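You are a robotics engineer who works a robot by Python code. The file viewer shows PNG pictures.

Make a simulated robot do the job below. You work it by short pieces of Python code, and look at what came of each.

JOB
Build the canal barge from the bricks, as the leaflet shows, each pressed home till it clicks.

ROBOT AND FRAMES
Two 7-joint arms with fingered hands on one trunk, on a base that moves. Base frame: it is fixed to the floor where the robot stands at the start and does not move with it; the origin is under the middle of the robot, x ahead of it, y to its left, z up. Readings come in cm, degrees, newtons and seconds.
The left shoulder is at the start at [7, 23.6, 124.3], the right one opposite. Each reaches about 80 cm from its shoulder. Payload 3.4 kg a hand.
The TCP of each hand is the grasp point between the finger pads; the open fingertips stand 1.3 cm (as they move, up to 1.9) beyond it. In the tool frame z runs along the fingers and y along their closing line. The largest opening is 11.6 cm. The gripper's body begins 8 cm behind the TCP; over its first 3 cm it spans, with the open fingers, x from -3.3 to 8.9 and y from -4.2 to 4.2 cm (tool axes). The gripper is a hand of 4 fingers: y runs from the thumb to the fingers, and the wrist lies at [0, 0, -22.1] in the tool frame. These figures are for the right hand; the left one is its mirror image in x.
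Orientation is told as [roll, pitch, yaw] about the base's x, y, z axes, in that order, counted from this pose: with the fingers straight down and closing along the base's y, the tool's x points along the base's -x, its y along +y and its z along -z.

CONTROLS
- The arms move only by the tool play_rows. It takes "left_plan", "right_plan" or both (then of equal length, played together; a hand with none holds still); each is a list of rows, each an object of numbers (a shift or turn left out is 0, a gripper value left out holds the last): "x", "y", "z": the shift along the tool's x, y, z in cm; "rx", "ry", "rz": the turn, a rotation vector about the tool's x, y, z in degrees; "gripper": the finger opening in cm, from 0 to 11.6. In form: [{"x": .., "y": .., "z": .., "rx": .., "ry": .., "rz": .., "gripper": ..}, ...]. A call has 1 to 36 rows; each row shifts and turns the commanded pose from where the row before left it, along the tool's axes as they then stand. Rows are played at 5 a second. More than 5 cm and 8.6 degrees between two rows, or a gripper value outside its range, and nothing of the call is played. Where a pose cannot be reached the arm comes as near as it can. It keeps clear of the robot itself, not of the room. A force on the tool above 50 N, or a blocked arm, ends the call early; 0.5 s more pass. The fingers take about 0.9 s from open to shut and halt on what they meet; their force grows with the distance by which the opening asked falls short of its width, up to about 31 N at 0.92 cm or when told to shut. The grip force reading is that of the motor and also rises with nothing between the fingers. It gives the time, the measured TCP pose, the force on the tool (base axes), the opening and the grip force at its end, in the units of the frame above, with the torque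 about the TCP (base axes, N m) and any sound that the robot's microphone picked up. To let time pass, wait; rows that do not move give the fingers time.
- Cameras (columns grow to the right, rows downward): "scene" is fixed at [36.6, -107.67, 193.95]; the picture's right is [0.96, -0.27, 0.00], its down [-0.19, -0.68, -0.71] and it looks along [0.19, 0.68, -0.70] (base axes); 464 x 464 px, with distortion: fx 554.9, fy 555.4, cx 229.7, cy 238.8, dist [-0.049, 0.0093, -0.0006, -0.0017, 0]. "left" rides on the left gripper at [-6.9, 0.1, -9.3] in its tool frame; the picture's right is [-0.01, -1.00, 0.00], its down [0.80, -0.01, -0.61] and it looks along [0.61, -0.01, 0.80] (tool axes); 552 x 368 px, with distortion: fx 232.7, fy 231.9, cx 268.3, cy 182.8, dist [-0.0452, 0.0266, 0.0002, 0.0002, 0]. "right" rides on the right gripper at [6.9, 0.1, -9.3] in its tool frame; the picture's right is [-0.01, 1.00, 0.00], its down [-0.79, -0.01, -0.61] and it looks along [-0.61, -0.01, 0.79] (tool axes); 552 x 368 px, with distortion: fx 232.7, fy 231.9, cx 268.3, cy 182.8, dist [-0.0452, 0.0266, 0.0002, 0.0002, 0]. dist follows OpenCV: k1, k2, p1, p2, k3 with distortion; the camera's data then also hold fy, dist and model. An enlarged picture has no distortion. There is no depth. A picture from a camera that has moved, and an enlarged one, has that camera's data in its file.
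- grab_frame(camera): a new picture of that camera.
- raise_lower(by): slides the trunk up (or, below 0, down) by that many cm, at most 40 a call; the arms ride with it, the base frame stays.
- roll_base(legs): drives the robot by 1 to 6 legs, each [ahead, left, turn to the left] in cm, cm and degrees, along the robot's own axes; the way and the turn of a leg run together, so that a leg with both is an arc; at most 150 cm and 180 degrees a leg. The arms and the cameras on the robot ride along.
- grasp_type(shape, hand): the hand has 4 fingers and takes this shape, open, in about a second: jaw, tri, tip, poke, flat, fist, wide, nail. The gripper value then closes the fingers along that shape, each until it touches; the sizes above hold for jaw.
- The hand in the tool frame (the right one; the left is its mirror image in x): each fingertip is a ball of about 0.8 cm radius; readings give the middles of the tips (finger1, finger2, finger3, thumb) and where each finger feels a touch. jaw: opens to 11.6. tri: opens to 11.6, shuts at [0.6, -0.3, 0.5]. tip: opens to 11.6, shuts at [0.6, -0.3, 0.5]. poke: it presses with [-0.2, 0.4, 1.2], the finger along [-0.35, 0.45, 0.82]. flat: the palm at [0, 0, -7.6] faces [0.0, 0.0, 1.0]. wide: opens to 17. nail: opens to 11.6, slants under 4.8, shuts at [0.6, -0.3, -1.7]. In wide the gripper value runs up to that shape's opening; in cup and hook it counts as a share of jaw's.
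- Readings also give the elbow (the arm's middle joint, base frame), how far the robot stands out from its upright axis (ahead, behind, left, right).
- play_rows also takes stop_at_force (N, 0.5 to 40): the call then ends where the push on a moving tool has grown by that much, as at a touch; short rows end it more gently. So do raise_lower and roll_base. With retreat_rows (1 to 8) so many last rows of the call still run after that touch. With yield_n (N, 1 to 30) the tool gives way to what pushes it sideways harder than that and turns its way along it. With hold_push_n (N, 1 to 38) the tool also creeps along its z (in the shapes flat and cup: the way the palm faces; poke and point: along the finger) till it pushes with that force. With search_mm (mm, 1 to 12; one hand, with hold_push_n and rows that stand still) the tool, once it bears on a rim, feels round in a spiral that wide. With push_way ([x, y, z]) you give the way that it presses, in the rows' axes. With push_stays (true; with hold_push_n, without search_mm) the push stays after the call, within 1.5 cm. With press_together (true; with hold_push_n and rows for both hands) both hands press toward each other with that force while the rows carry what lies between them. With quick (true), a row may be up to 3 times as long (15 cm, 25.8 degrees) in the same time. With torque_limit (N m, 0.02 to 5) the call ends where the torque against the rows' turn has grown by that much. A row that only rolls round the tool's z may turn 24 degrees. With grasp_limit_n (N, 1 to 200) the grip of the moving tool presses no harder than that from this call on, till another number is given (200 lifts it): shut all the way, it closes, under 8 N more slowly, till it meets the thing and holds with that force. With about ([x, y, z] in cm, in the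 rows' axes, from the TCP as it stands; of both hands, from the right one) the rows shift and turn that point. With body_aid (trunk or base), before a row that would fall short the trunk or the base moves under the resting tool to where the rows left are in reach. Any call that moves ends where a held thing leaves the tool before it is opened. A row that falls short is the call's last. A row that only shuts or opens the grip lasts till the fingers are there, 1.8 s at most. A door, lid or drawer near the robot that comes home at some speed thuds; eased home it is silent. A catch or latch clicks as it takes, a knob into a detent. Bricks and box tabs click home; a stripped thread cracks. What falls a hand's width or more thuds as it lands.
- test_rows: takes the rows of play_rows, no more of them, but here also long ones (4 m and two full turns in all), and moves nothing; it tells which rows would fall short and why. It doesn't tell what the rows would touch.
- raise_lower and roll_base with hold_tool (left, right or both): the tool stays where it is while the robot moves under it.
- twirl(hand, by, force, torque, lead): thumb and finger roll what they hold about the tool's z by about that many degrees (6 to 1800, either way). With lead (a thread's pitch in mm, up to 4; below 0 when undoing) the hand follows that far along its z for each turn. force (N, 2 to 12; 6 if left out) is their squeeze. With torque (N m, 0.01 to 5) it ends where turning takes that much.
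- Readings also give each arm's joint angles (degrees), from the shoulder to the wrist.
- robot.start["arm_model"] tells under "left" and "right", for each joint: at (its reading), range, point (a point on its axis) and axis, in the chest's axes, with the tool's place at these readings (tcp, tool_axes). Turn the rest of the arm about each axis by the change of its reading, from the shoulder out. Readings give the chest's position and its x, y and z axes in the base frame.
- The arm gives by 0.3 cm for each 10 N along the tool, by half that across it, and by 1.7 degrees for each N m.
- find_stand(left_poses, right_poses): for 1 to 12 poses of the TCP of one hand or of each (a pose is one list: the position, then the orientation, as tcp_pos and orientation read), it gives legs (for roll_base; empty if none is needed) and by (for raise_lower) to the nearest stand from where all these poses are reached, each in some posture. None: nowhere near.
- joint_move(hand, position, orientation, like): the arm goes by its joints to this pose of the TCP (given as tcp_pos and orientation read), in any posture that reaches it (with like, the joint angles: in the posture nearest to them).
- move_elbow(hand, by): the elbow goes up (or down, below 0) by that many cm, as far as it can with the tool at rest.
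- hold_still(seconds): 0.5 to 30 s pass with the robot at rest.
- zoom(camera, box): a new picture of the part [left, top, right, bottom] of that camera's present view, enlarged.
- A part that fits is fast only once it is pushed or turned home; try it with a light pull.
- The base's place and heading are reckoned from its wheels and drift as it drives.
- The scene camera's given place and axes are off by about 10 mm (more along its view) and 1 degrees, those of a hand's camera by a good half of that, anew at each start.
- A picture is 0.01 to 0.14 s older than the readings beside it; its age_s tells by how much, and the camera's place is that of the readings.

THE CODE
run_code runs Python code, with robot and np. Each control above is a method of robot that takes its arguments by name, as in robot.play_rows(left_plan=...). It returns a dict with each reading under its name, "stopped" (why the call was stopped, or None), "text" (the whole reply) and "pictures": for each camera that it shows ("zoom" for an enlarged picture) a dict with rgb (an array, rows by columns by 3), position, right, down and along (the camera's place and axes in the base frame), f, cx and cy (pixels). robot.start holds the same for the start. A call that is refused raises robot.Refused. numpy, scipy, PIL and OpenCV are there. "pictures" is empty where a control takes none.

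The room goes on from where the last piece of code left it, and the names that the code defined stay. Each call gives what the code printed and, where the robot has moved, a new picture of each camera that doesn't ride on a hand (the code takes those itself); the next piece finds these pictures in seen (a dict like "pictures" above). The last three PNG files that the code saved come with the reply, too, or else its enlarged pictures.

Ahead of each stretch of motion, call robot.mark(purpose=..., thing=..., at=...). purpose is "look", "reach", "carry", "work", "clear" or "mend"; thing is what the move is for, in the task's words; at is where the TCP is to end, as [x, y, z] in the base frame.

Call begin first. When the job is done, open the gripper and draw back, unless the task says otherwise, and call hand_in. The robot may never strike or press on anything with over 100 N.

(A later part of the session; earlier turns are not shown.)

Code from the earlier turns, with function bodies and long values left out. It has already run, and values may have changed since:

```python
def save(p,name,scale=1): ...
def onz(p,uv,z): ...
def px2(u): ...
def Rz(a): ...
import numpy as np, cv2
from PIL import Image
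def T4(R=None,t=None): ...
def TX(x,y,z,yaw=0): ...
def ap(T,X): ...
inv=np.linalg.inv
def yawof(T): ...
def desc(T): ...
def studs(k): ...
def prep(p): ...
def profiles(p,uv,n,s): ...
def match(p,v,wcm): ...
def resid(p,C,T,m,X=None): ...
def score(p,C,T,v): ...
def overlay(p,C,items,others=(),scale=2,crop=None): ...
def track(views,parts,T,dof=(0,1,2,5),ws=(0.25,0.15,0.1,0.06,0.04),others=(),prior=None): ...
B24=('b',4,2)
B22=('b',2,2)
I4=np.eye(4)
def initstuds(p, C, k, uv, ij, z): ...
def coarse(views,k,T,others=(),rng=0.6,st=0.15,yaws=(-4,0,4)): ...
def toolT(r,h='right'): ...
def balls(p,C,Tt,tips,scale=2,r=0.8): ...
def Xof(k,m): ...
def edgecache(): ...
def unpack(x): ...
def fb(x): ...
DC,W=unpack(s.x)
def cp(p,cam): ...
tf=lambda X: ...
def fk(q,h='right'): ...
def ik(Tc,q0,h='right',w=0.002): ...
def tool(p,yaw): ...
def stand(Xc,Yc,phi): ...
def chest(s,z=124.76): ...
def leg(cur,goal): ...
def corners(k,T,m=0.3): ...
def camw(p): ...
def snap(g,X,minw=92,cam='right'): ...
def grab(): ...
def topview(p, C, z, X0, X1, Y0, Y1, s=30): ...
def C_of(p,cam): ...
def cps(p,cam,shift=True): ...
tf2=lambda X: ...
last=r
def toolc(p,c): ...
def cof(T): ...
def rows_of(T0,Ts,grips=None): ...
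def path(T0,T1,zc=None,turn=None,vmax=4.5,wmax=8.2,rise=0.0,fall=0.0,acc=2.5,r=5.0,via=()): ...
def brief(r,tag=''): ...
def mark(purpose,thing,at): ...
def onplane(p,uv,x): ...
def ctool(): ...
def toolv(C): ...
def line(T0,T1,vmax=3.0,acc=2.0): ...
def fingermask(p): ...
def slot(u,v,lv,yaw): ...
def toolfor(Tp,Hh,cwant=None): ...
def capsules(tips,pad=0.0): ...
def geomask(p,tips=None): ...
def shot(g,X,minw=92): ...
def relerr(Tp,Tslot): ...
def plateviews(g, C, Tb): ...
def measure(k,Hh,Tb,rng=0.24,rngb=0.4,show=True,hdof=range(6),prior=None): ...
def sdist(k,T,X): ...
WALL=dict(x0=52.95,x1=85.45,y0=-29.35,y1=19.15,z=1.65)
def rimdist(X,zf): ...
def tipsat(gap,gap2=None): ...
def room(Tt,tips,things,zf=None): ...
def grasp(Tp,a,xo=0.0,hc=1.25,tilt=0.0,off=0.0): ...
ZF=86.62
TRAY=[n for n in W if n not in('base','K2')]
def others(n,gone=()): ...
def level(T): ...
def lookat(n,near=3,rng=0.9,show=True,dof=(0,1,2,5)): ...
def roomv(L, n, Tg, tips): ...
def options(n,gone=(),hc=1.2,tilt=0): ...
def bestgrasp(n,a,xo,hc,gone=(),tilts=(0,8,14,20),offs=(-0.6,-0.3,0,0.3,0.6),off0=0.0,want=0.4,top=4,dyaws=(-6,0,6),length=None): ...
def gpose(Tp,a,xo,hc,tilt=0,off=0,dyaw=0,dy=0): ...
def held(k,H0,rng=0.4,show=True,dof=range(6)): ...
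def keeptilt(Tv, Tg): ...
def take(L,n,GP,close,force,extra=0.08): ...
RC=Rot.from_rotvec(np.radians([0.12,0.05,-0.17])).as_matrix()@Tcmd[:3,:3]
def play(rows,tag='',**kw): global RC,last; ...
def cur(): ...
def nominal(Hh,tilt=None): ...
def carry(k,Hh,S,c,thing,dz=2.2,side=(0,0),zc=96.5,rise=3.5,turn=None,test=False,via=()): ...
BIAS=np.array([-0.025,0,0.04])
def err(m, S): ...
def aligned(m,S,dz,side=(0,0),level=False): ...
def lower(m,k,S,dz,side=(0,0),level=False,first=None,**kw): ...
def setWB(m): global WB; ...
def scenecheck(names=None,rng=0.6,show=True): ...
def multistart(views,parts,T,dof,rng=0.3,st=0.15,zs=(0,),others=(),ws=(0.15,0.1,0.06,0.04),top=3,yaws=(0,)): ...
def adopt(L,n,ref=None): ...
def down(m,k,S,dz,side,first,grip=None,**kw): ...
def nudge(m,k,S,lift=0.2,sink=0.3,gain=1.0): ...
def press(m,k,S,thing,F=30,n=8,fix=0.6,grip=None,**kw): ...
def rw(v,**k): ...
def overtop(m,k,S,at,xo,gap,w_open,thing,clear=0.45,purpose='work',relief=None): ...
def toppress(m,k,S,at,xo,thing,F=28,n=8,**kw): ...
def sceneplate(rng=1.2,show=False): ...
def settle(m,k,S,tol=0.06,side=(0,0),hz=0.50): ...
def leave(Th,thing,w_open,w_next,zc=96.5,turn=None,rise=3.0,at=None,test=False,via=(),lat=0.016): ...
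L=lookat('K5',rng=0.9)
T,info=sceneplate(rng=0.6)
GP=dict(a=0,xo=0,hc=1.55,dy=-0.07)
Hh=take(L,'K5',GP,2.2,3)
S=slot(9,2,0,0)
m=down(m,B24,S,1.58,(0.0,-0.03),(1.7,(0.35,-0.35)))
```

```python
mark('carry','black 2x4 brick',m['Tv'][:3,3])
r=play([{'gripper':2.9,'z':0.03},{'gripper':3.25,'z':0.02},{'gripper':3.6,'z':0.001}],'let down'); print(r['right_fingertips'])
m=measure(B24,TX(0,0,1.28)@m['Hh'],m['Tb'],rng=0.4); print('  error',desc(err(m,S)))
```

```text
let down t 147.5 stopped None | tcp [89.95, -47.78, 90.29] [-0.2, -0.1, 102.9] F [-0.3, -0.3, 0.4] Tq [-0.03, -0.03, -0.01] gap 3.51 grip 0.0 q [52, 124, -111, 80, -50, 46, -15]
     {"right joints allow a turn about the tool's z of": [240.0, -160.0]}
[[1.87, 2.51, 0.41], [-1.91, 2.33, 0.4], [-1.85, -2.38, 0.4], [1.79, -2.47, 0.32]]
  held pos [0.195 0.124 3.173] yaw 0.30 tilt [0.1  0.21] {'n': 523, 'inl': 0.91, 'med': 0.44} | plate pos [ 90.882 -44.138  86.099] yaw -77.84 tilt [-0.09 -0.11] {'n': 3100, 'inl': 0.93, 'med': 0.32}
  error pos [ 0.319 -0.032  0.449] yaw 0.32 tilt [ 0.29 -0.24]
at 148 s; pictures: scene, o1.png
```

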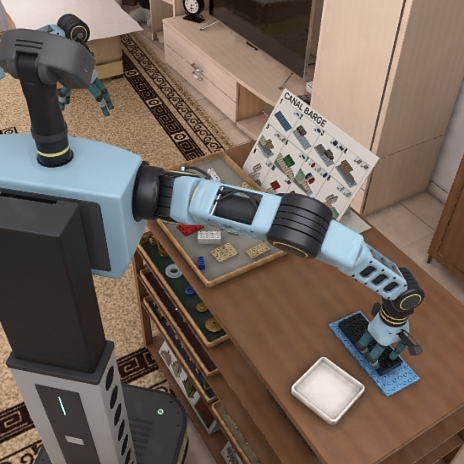

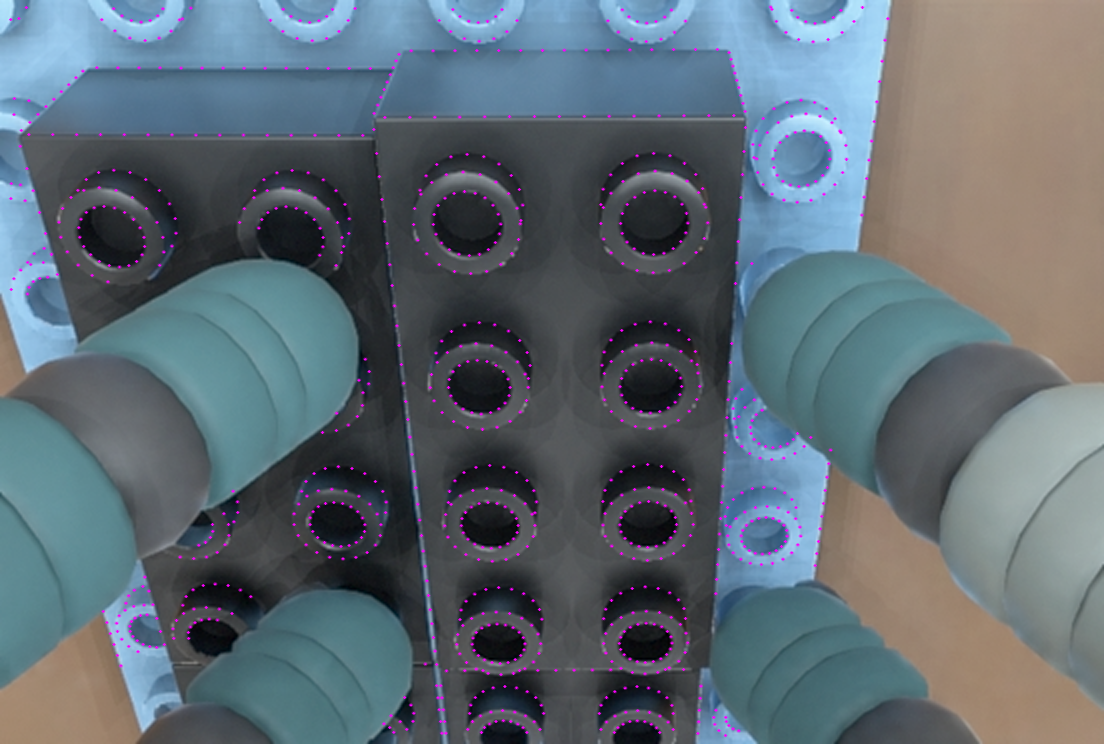

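```python
mark('work','black 2x4 brick',ap(m['Tv'],[-0.2,0,-0.3]))
r=play([{'z':-0.4,'x':0.1},{'z':-0.4,'x':0.15,'y':0.05},{'gripper':0.3},{'z':0.3},{'z':0.25},{'x':-0.22,'y':-0.03},{'x':-0.22,'y':-0.03}],'slide in'); print(r['right_fingertips'])
m=measure(B24,TX(-0.15,-0.02,0.3)@m['Hh'],m['Tb'],rng=0.4); print('  error',desc(err(m,S)))
```

```text
slide in t 150.8 stopped None | tcp [90.0, -47.82, 90.59] [-0.3, -0.1, 102.8] F [0.3, -1.8, 7.8] Tq [0.07, 0.02, 0.02] gap 0.34 grip 0.3 q [52, 125, -111, 80, -50, 47, -15]
     {'right_touch': [[1.82, 1.04, 1.3], [-1.96, 0.87, 1.26], [-2.0, -0.99, 1.38], None], "right joints allow a turn about the tool's z of": [240.0, -160.0]}
[[1.87, 0.89, 0.32], [-1.88, 0.84, 0.37], [-1.89, -0.81, 0.41], [1.86, -0.97, 0.37]]
  held pos [0.139 0.062 3.617] yaw 0.16 tilt [0.33 0.11] {'n': 257, 'inl': 0.91, 'med': 0.36} | plate pos [ 90.909 -44.242  86.061] yaw -77.82 tilt [-0.07 -0.04] {'n': 2489, 'inl': 0.89, 'med': 0.32}
  error pos [ 0.177 -0.04   0.437] yaw 0.40 tilt [ 0.49 -0.23]
at 151 s; pictures: scene, o1.png
```

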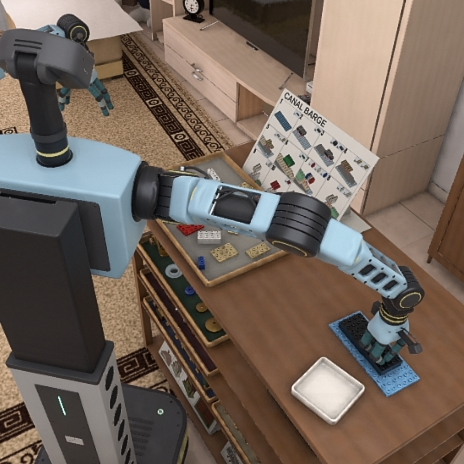

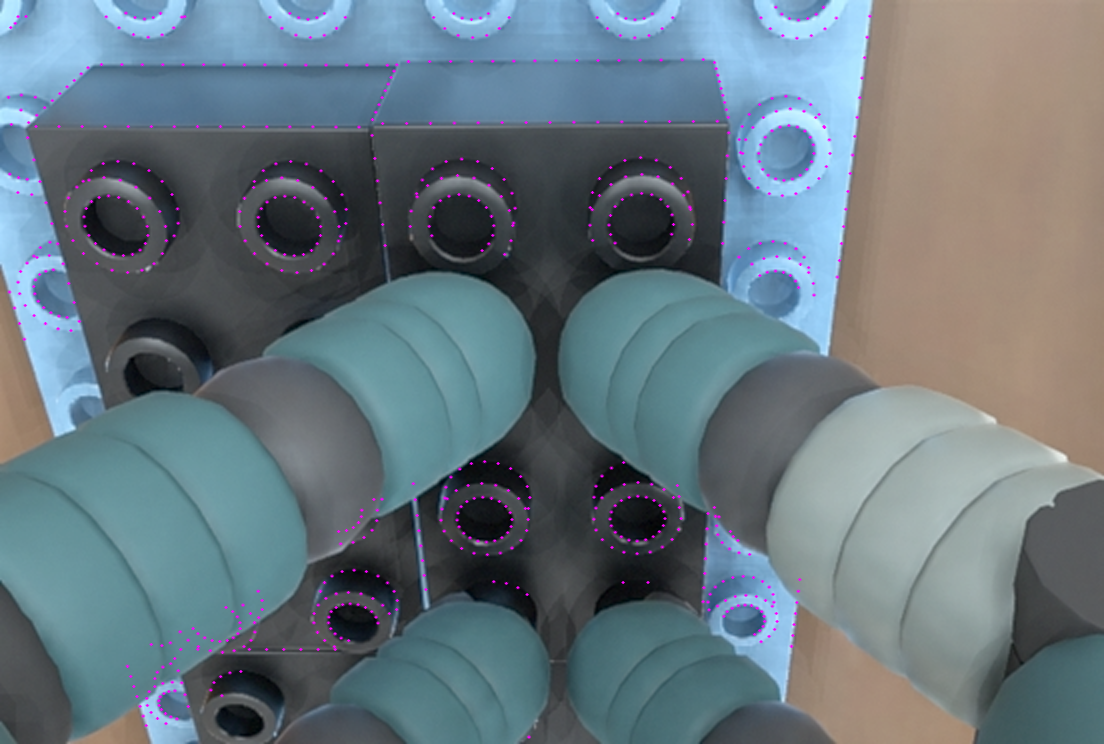

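```python
r=play([{'z':-0.1,'x':-0.1,'y':-0.02},{'x':-0.14,'y':-0.02},{'z':0.02}],'slide in'); print(r['right_fingertips'])
m=measure(B24,m['Hh'],m['Tb'],rng=0.32); print('  error',desc(err(m,S)))
```

```text
slide in t 151.7 stopped None | tcp [89.93, -47.48, 90.73] [-0.2, -0.1, 102.8] F [-0.6, -1.8, 6.0] Tq [-0.01, 0.04, 0.01] gap 0.36 grip 0.0 q [52, 125, -110, 81, -52, 47, -13]
     {'right_touch': [[1.61, 0.97, 1.39], [-1.92, 1.19, 1.36], [-1.8, -1.05, 1.38], None], "right joints allow a turn about the tool's z of": [240.0, -160.0]}
[[1.92, 0.99, 0.43], [-1.88, 1.0, 0.49], [-1.87, -0.91, 0.5], [1.86, -0.97, 0.37]]
  held pos [0.428 0.099 3.647] yaw 0.11 tilt [0.08 0.24] {'n': 290, 'inl': 0.88, 'med': 0.44} | plate pos [ 90.98  -44.17   86.064] yaw -77.86 tilt [-0.01  0.02] {'n': 2349, 'inl': 0.88, 'med': 0.36}
  error pos [ 0.18  -0.037  0.435] yaw 0.45 tilt [ 0.26 -0.35]
at 152 s; pictures: scene, o1.png
```

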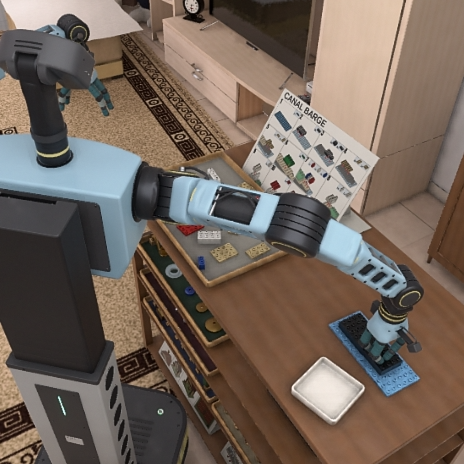

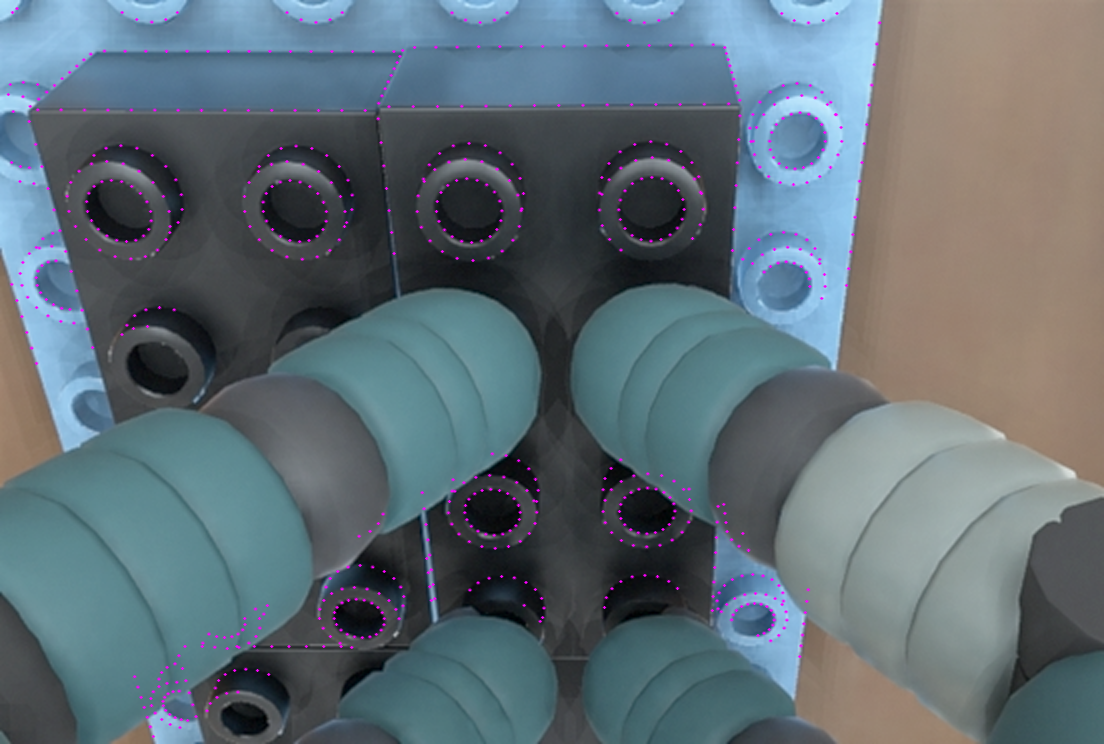

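```python
S5_=S; M5=m; setWB(m)
for a in(90,0,180): bestgrasp('K6',a,-1.9,1.25,tilts=(0,10,18,26),top=3,want=0.35)
```

```text
K6 c 121 (0.15, {'tilt': 10, 'off': 0, 'dyaw': 6, 'mg': 0.7, 'dy': 0}, (0.3, 'rim'), (0.41, 'rim'))
K6 c 121 (0.14, {'tilt': 10, 'off': 0.3, 'dyaw': 0, 'mg': 0.7, 'dy': 0}, (0.24, 'rim'), (0.36, 'rim'))
K6 c 121 (0.11, {'tilt': 18, 'off': 0.3, 'dyaw': 6, 'mg': 0.7, 'dy': 0}, (0.42, 'Wb'), (0.47, 'rim'))
K6 c 31 (-0.56, {'tilt': 0, 'off': 0.3, 'dyaw': -6, 'mg': 1.0, 'dy': -0.25}, (-0.43, 'rim'), (-0.14, 'rim'))
K6 c 31 (-0.6, {'tilt': 0, 'off': 0.6, 'dyaw': -6, 'mg': 0.7, 'dy': 0}, (-0.42, 'Wb'), (-0.19, 'rim'))
K6 c 31 (-0.63, {'tilt': 18, 'off': 0.6, 'dyaw': -6, 'mg': 1.0, 'dy': -0.25}, (-0.34, 'rim'), (-0.09, 'rim'))
K6 c -149 (-0.56, {'tilt': 18, 'off': -0.6, 'dyaw': -6, 'mg': 1.0, 'dy': 0.25}, (-0.27, 'rim'), (-0.08, 'rim'))
K6 c -149 (-0.6, {'tilt': 18, 'off': -0.6, 'dyaw': 0, 'mg': 1.0, 'dy': 0.25}, (-0.4, 'rim'), (-0.07, 'rim'))
K6 c -149 (-0.61, {'tilt': 26, 'off': -0.6, 'dyaw': -6, 'mg': 1.0, 'dy': 0.25}, (-0.27, 'rim'), (0.04, 'rim'))
at 152 s; pictures: none, as the robot has not moved
```

```python
GP=dict(a=90,xo=-1.9,hc=1.3,tilt=10,off=0.2,dyaw=3,dy=-0.03); Tg=gpose(W['K6'],**GP); print(cof(Tg),room(Tg,tipsat(3.95),others('K6'),ZF))
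leave(T4(None,[0,0,2.8])@Tg,'black 2x2 brick',None,3.95,at=Tg[:3,3],turn=210,zc=96)
L=lookat('K6',rng=0.9); save(L['g'],'h.png',1.5)
```

```text
117.92123802653782 [(0.3, 'rim'), (0.33, 'Wb')]
to black 2x2 brick t 159.0 stopped None | tcp [81.57, -3.84, 91.53] [-0.6, 10.0, -46.7] F [0.0, 0.1, -0.3] Tq [0.02, -0.01, 0.0] gap 4.05 grip 0.0 q [51, 90, -72, 104, -86, 65, -148]
     {"right joints allow a turn about the tool's z of": [320.0, -20.0]}
   K6 in tool pos [-2.826  0.157  4.661] yaw 87.05 tilt [ 9.85 -0.43] moved [ 0.32  0.16 -0.26] -0.15 {'n': 299, 'inl': 0.74, 'med': 0.48}
at 159 s; pictures: scene, o1.png, h.png
```

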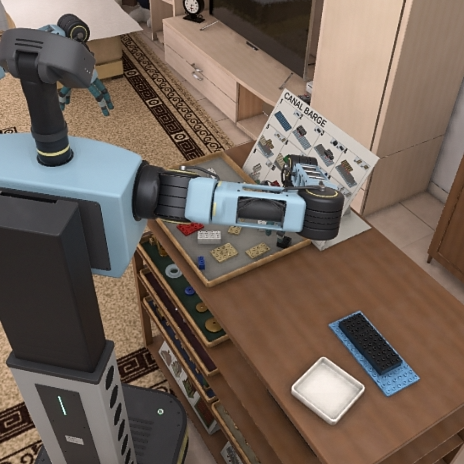

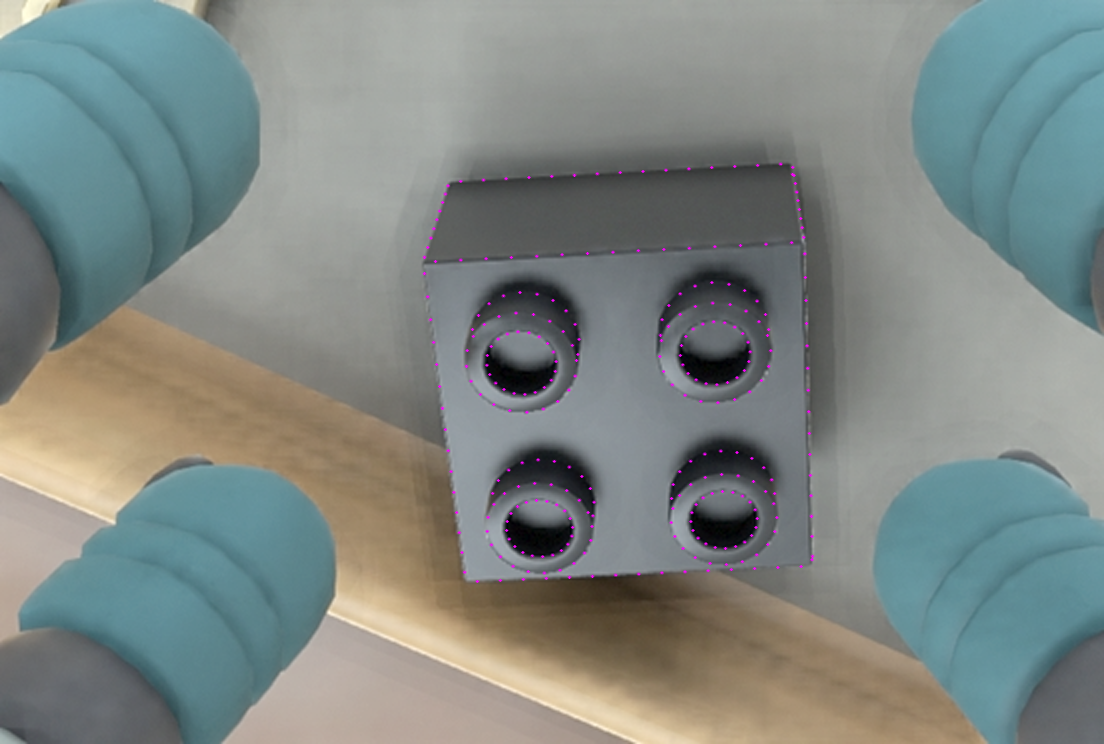

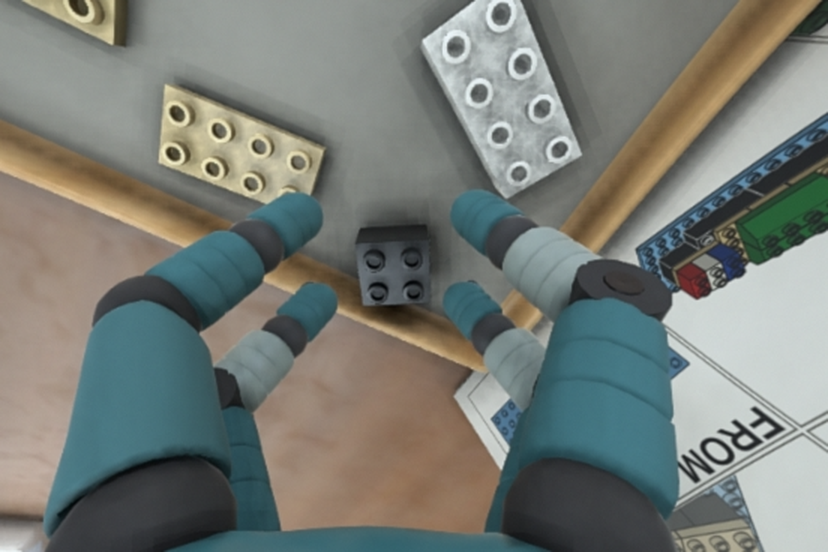

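```python
q=cps(L['p'],'r',False); fe=tf2(ap(inv(L['D']),onz(q,px2([(130,308),(420,440),(760,590),(910,655)]),L['T'][2,3]))); print('felt edge',fe[:,1],WALL['y0'])
WALL['y0']=fe[:,1].mean()-0.62
c=room(gpose(W['K6'],**GP),tipsat(4.0),others('K6'),ZF); print(c)
if c[0][0]>0.15: Hh=take(L,'K6',GP,1.6,8); TRAY.remove('K6')
```

```text
felt edge [-29.25 -29.27 -29.25 -29.23] -29.666636811480256
[(0.31, 'Wb'), (0.45, 'Tc')]
take K6 t 165.2 stopped None | tcp [81.38, -3.74, 88.5] [-0.6, 10.0, -46.8] F [0.8, 0.1, -0.4] Tq [0.02, 0.03, 0.02] gap 2.46 grip 8.2 q [48, 87, -74, 102, -88, 61, -149]
     {'right_touch': [None, [-1.95, 1.63, 0.39], [-1.82, -1.58, 0.45], None], "right joints allow a turn about the tool's z of": [320.0, -20.0]}
  held pos [-2.363  0.045  1.385] yaw 87.61 tilt [ 9.84 -0.14] {'n': 263, 'inl': 0.68, 'med': 0.45} tips [[1.93, 1.06, 0.09], [-1.88, 2.1, 0.4], [-1.91, -2.08, 0.37], [1.8, -1.49, 0.27]]
at 166 s; pictures: scene, o1.png, h.png
```

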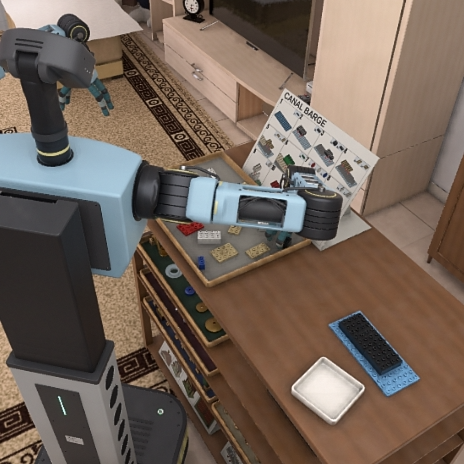

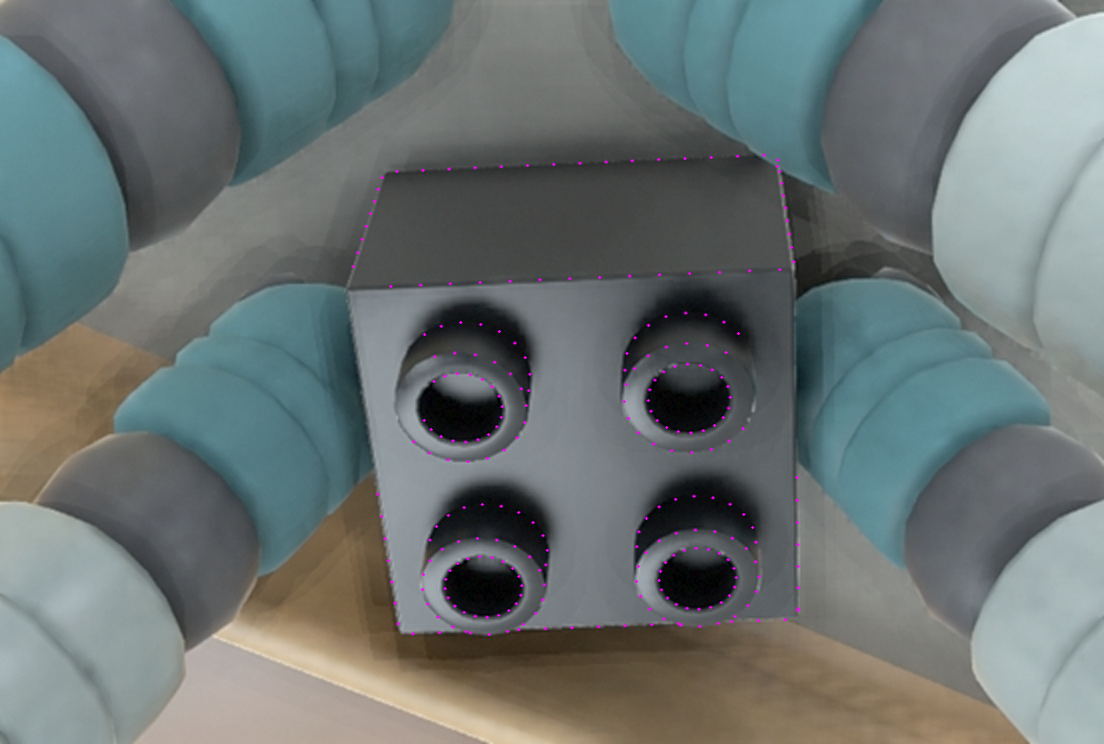

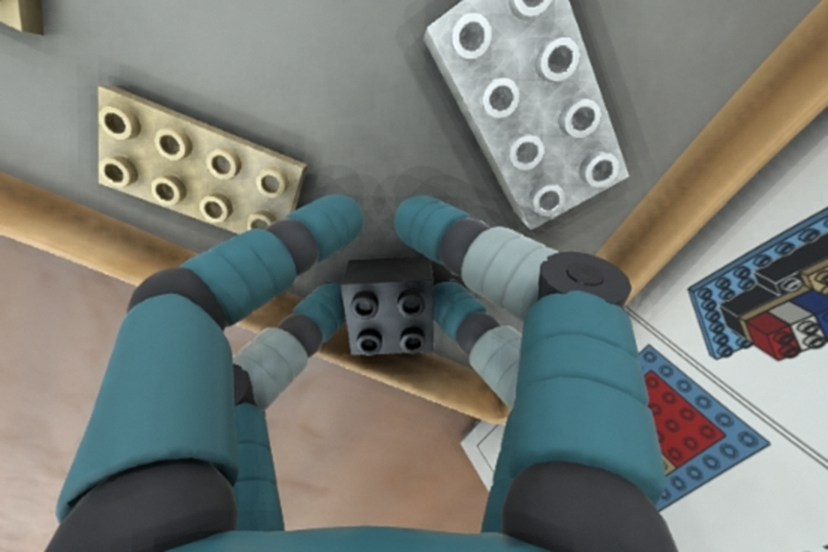

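```python
mark('mend','black 2x2 brick',np.array(last['right_tcp_pos'])+[0,0,0.42])
u=RC.T@np.array([0,0,1.]); x_=RC.T@(Rz(yawof(cur()))@np.array([-0.12,0,0]))
play([{'gripper':3.7},rw(u*0.22+x_/2),rw(u*0.2+x_/2),{'gripper':1.6}],'regrip',grasp_limit_n=8)
Hh=held(B22,T4(None,u*-0.42-x_)@Hh)
def ballin(Hh,xo): 
    t=np.array([t for t in last['right_fingertips'] if t[0]*xo>=0]).mean(0); return ap(inv(Hh),t+BIAS).round(2)
print(ballin(Hh,-1.9))
```

```text
regrip t 172.6 stopped None | tcp [81.61, -3.81, 88.79] [-0.6, 10.0, -46.8] F [-0.6, 0.5, -0.4] Tq [0.0, 0.02, 0.01] gap 2.1 grip 8.3 q [49, 88, -73, 102, -88, 62, -149]
     {'right_touch': [None, [-1.87, 1.62, 0.38], [-1.83, -1.59, 0.47], None], "right joints allow a turn about the tool's z of": [320.0, -20.0]}
  held pos [-2.268  0.042  1.868] yaw 88.20 tilt [10.06 -0.11] {'n': 256, 'inl': 0.61, 'med': 0.67} tips [[1.94, 0.7, 0.04], [-1.88, 2.1, 0.4], [-1.91, -2.08, 0.37], [1.78, -0.97, 0.11]]
[-0.03  0.09  1.48]
at 173 s; pictures: scene, o1.png, h.png
```

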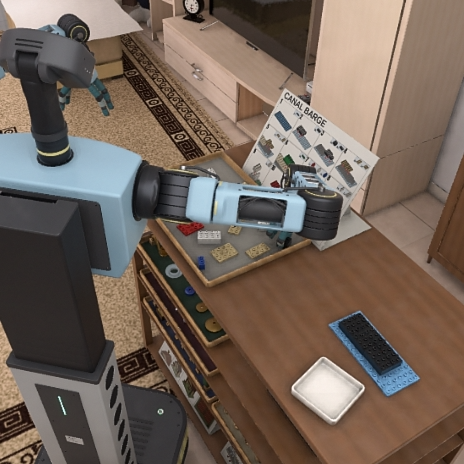

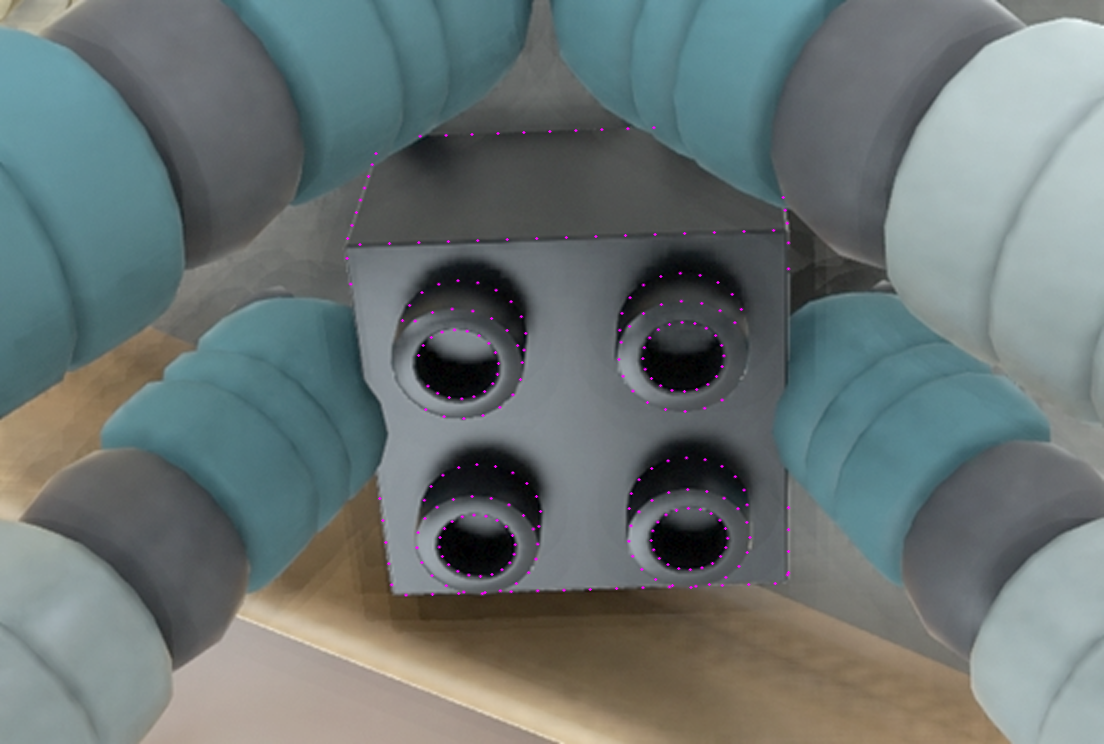

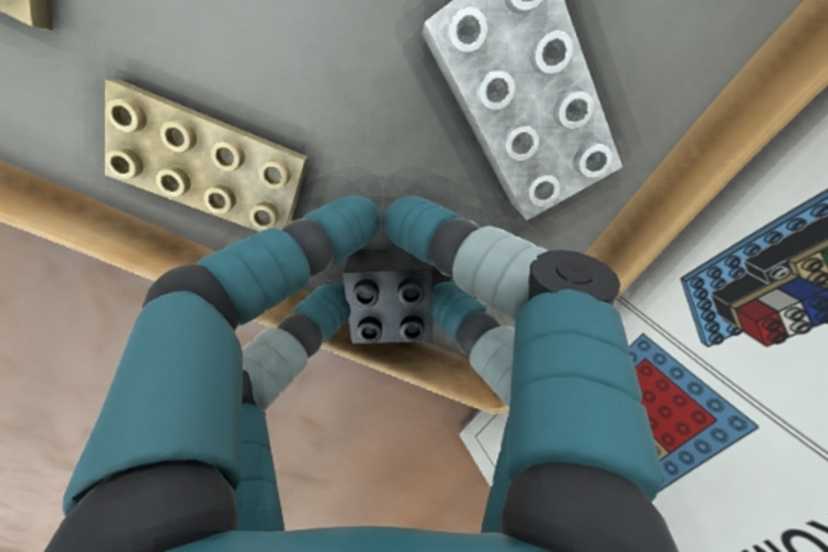

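```python
src=open('lib5.py').read().split('def aligned')[0].replace("others=[(k,Tk)]","others=[(k,Tk)]+[(k2,Tb@L) for k2,L in LOOSE]").replace("ok=i1['inl']>0.6 and i2['inl']>0.6","ok=i1['inl']>0.55 and i2['inl']>0.6"); exec(src); open('lib15.py','w').write(src)
LOOSE=[(B24,inv(M5['Tb'])@M5['Tk'])]
S=slot(12,3,0,90)
m=carry(B22,Hh,S,-90,'black 2x2 brick',dz=3.3,side=(0.7,0),turn=-210); print(ballin(m['Hh'],-1.9))
```

```text
carry t 179.8 stopped None | tcp [93.03, -54.95, 92.31] [0.2, 9.9, 100.2] F [0.7, -1.2, -0.3] Tq [0.01, 0.0, -0.02] gap 2.1 grip 8.3 q [47, 120, -112, 67, -49, 47, -16]
     {'right_touch': [None, [-1.87, 1.54, 0.35], [-1.77, -1.62, 0.42], None], "right joints allow a turn about the tool's z of": [220.0, -160.0]}
  held pos [-2.271  0.068  1.87 ] yaw 88.10 tilt [10.23 -0.66] {'n': 255, 'inl': 0.78, 'med': 0.53} | plate pos [ 90.996 -44.231  86.058] yaw -77.85 tilt [-0.15 -0.02] {'n': 2945, 'inl': 0.95, 'med': 0.29}
  error pos [ 0.902 -0.183  3.235] yaw -0.22 tilt [0.5  1.06]
[-0.04  0.09  1.49]
at 180 s; pictures: scene, o1.png
```

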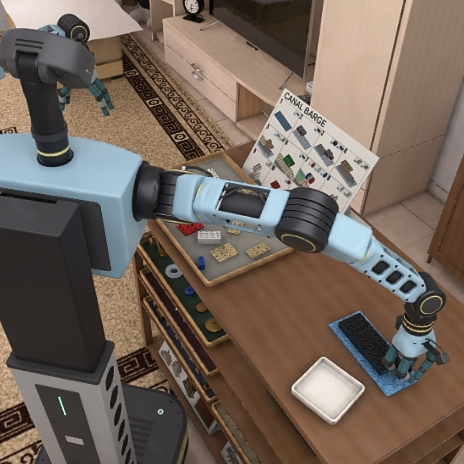

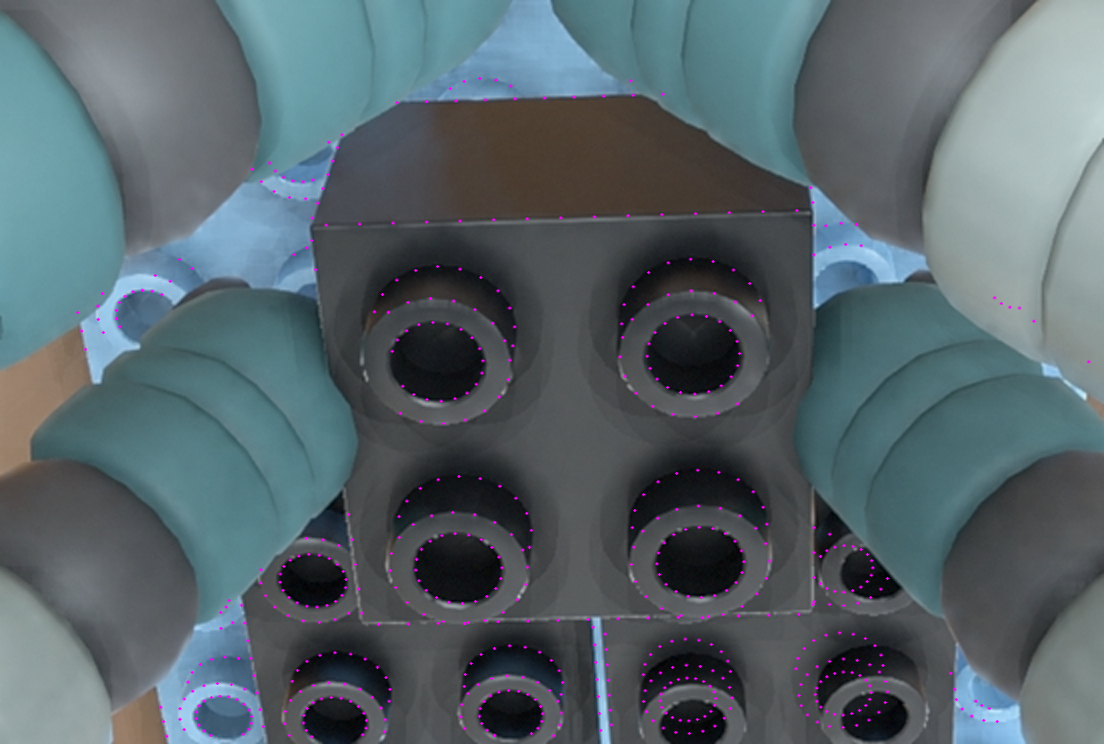

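```python
m=down(m,B22,S,0.64,(-0.04,0),(0.7,(0.55,-0.05)))
def other(m,k,S,T0,rng=0.3):
    T0=m['Tb']@T0; p=shot(m['g'],corners(k,T0,0.6))
    T,info,M=multistart([(p,m['C'])],[(k,I4)],T0,range(6),rng=rng,st=0.06,zs=(-0.12,0,0.12),others=[(KK,m['Tk'])],ws=(0.1,0.07,0.05,0.03))
    print('  other',desc(err(dict(m,Tk=T),S)),info['inl'],info['n']); Image.fromarray(overlay(p,m['C'],[(k,T)],others=[(KK,m['Tk'])])).save('o2.png'); return inv(m['Tb'])@T
KK=B22; LOOSE=[(B24,other(m,B24,S5_,LOOSE[0][1]))]
```

```text
lower t 181.0 stopped None | tcp [93.05, -54.06, 89.67] [0.2, 10.0, 100.2] F [0.2, 0.7, 0.3] Tq [0.03, 0.0, -0.02] gap 2.1 grip 8.5 q [50, 117, -116, 67, -50, 45, -14]
     {'right_touch': [None, [-1.91, 1.63, 0.3], [-1.77, -1.62, 0.44], None], "right joints allow a turn about the tool's z of": [210.0, -160.0]}
  held pos [-2.253  0.044  1.855] yaw 88.45 tilt [10.16 -0.11] {'n': 258, 'inl': 0.77, 'med': 0.57} | plate pos [ 90.854 -44.104  86.145] yaw -77.87 tilt [-0.11 -0.02] {'n': 2911, 'inl': 0.89, 'med': 0.28}
  error pos [0.093 0.044 0.71 ] yaw -0.43 tilt [0.35 0.46] tips [[1.94, 0.7, 0.04], [-1.88, 2.1, 0.4], [-1.91, -2.08, 0.37], [1.78, -0.97, 0.11]]
  other pos [ 0.097 -0.051  0.426] yaw 0.32 tilt [ 0.32 -0.07] 0.94 458
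at 181 s; pictures: scene, o1.png, o2.png
```

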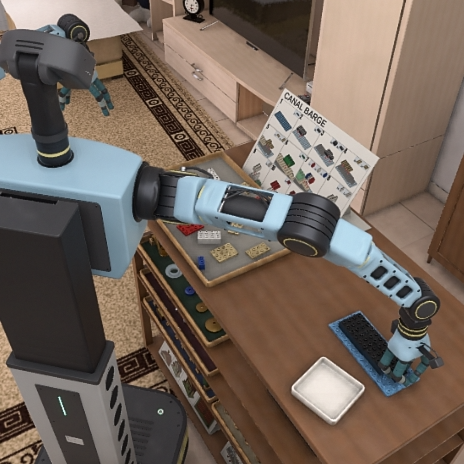

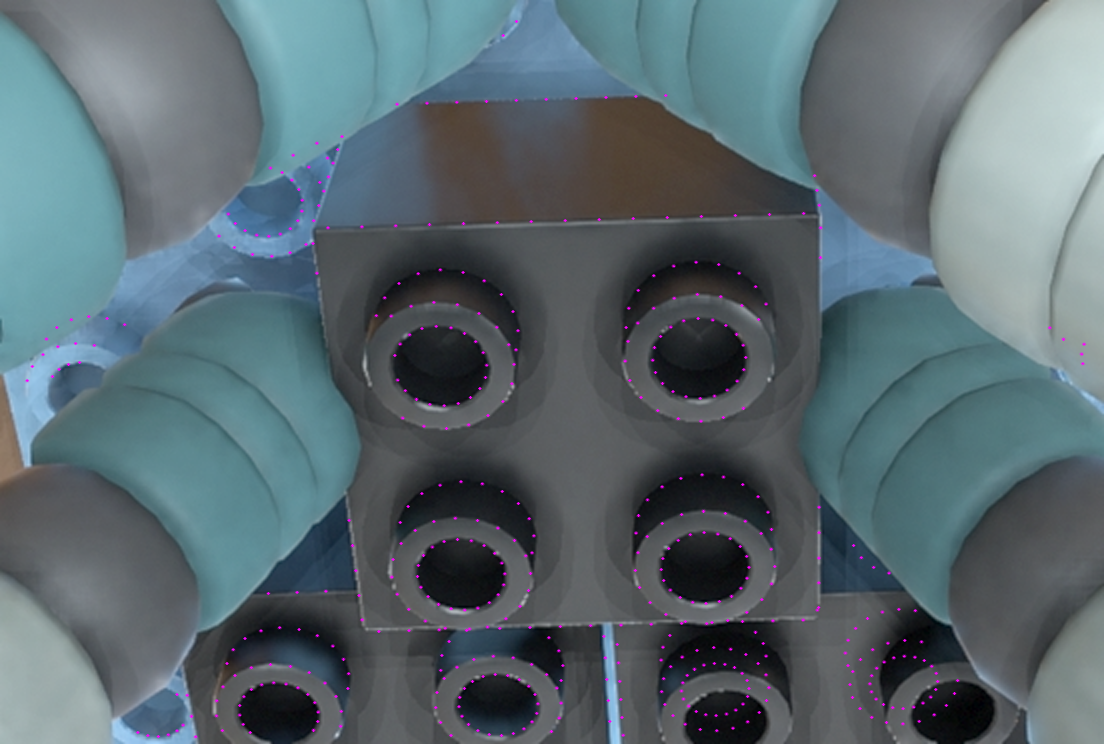

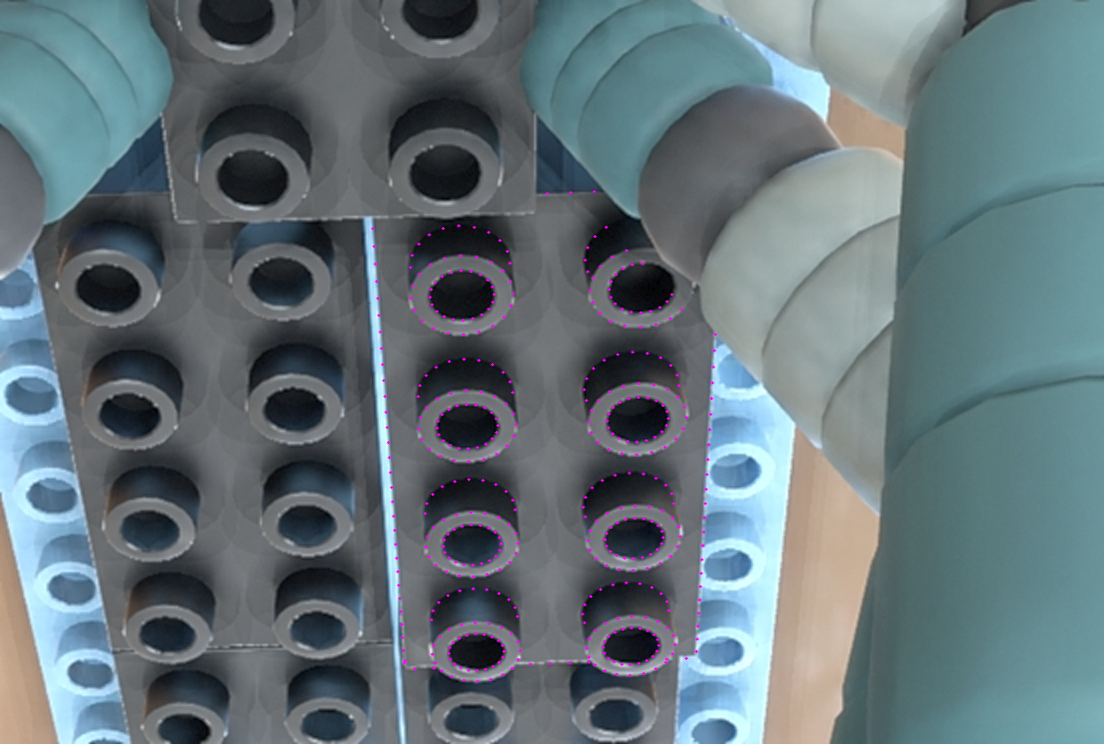

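```python
m=down(m,B22,S,0.56,(-0.05,0.01),None)
LOOSE=[(B24,other(m,B24,S5_,LOOSE[0][1]))]
```

```text
lower t 181.8 stopped None | tcp [92.84, -53.95, 89.51] [0.1, 9.8, 100.9] F [0.0, -1.4, -0.2] Tq [0.01, 0.01, 0.0] gap 2.1 grip 7.9 q [50, 117, -116, 68, -50, 44, -14]
     {'right_touch': [None, [-1.95, 1.62, 0.38], [-1.77, -1.63, 0.41], None], "right joints allow a turn about the tool's z of": [210.0, -160.0]}
  held pos [-2.242  0.046  1.852] yaw 88.52 tilt [10.05 -0.18] {'n': 256, 'inl': 0.77, 'med': 0.53} | plate pos [ 90.818 -44.156  86.026] yaw -77.65 tilt [-0.09 -0.06] {'n': 2936, 'inl': 0.9, 'med': 0.28}
  error pos [-0.031 -0.006  0.635] yaw -0.01 tilt [0.33 0.47] tips [[1.94, 0.7, 0.04], [-1.88, 2.1, 0.4], [-1.91, -2.08, 0.37], [1.78, -0.97, 0.11]]
  other pos [-0.021 -0.001  0.385] yaw 0.03 tilt [ 0.28 -0.56] 0.95 466
at 182 s; pictures: scene, o1.png, o2.png
```

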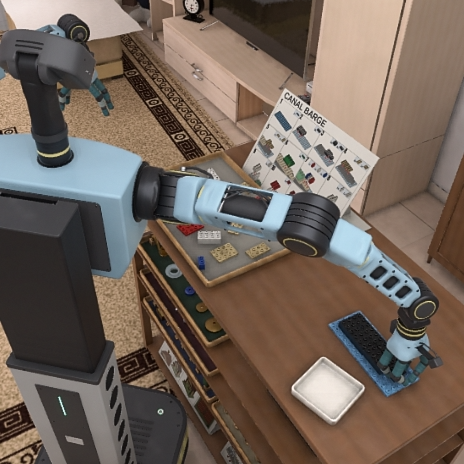

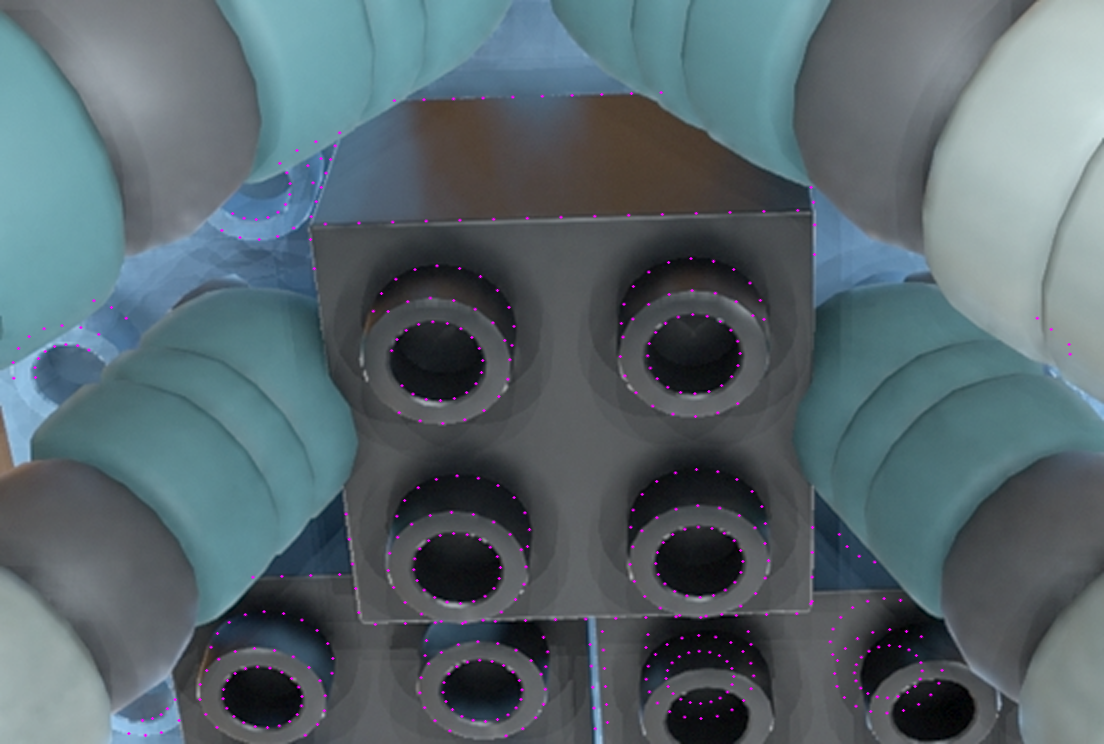

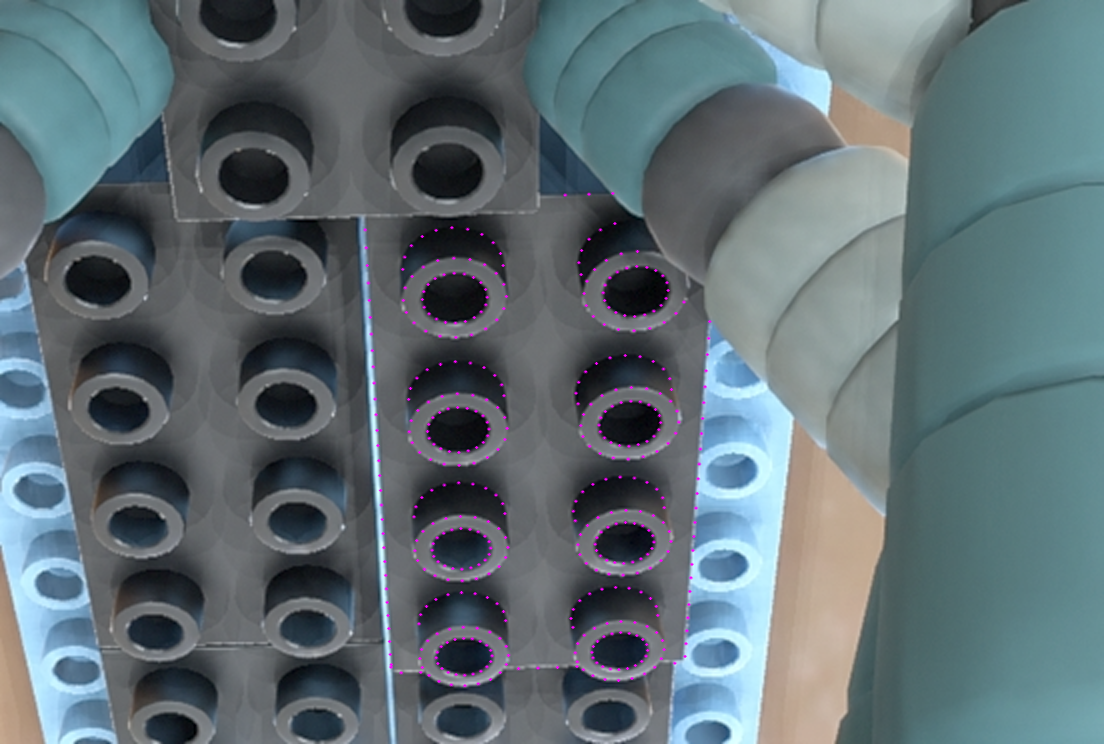

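```python
m=press(m,B22,S,'black 2x2 brick',F=22,n=7,grip=0.0,grasp_limit_n=16); print(ballin(m['Hh'],-1.9))
```

```text
press t 188.3 stopped None | tcp [92.92, -53.74, 89.48] [0.1, 9.8, 100.9] F [0.2, -0.8, -0.7] Tq [-0.03, 0.01, -0.02] gap 1.9 grip 16.1 q [50, 117, -116, 67, -50, 44, -14]
     {'right_mean force': [-0.05, -0.02, 0.01], 'right_touch': [None, [-1.88, 1.55, 0.45], [-1.79, -1.65, 0.42], None], "right joints allow a turn about the tool's z of": [210.0, -160.0]}
  held pos [-2.239  0.043  1.831] yaw 88.53 tilt [10.08 -0.32] {'n': 245, 'inl': 0.8, 'med': 0.6} | plate pos [ 90.804 -44.239  86.02 ] yaw -77.93 tilt [-0.18  0.02] {'n': 2934, 'inl': 0.9, 'med': 0.28}
  error pos [-0.013  0.     0.645] yaw 0.28 tilt [0.41 0.6 ] tips [[1.97, 0.34, -0.07], [-1.88, 2.1, 0.4], [-1.91, -2.08, 0.37], [1.76, -0.67, 0.12]]
[-0.02  0.07  1.44]
at 190 s; pictures: scene, o1.png
```

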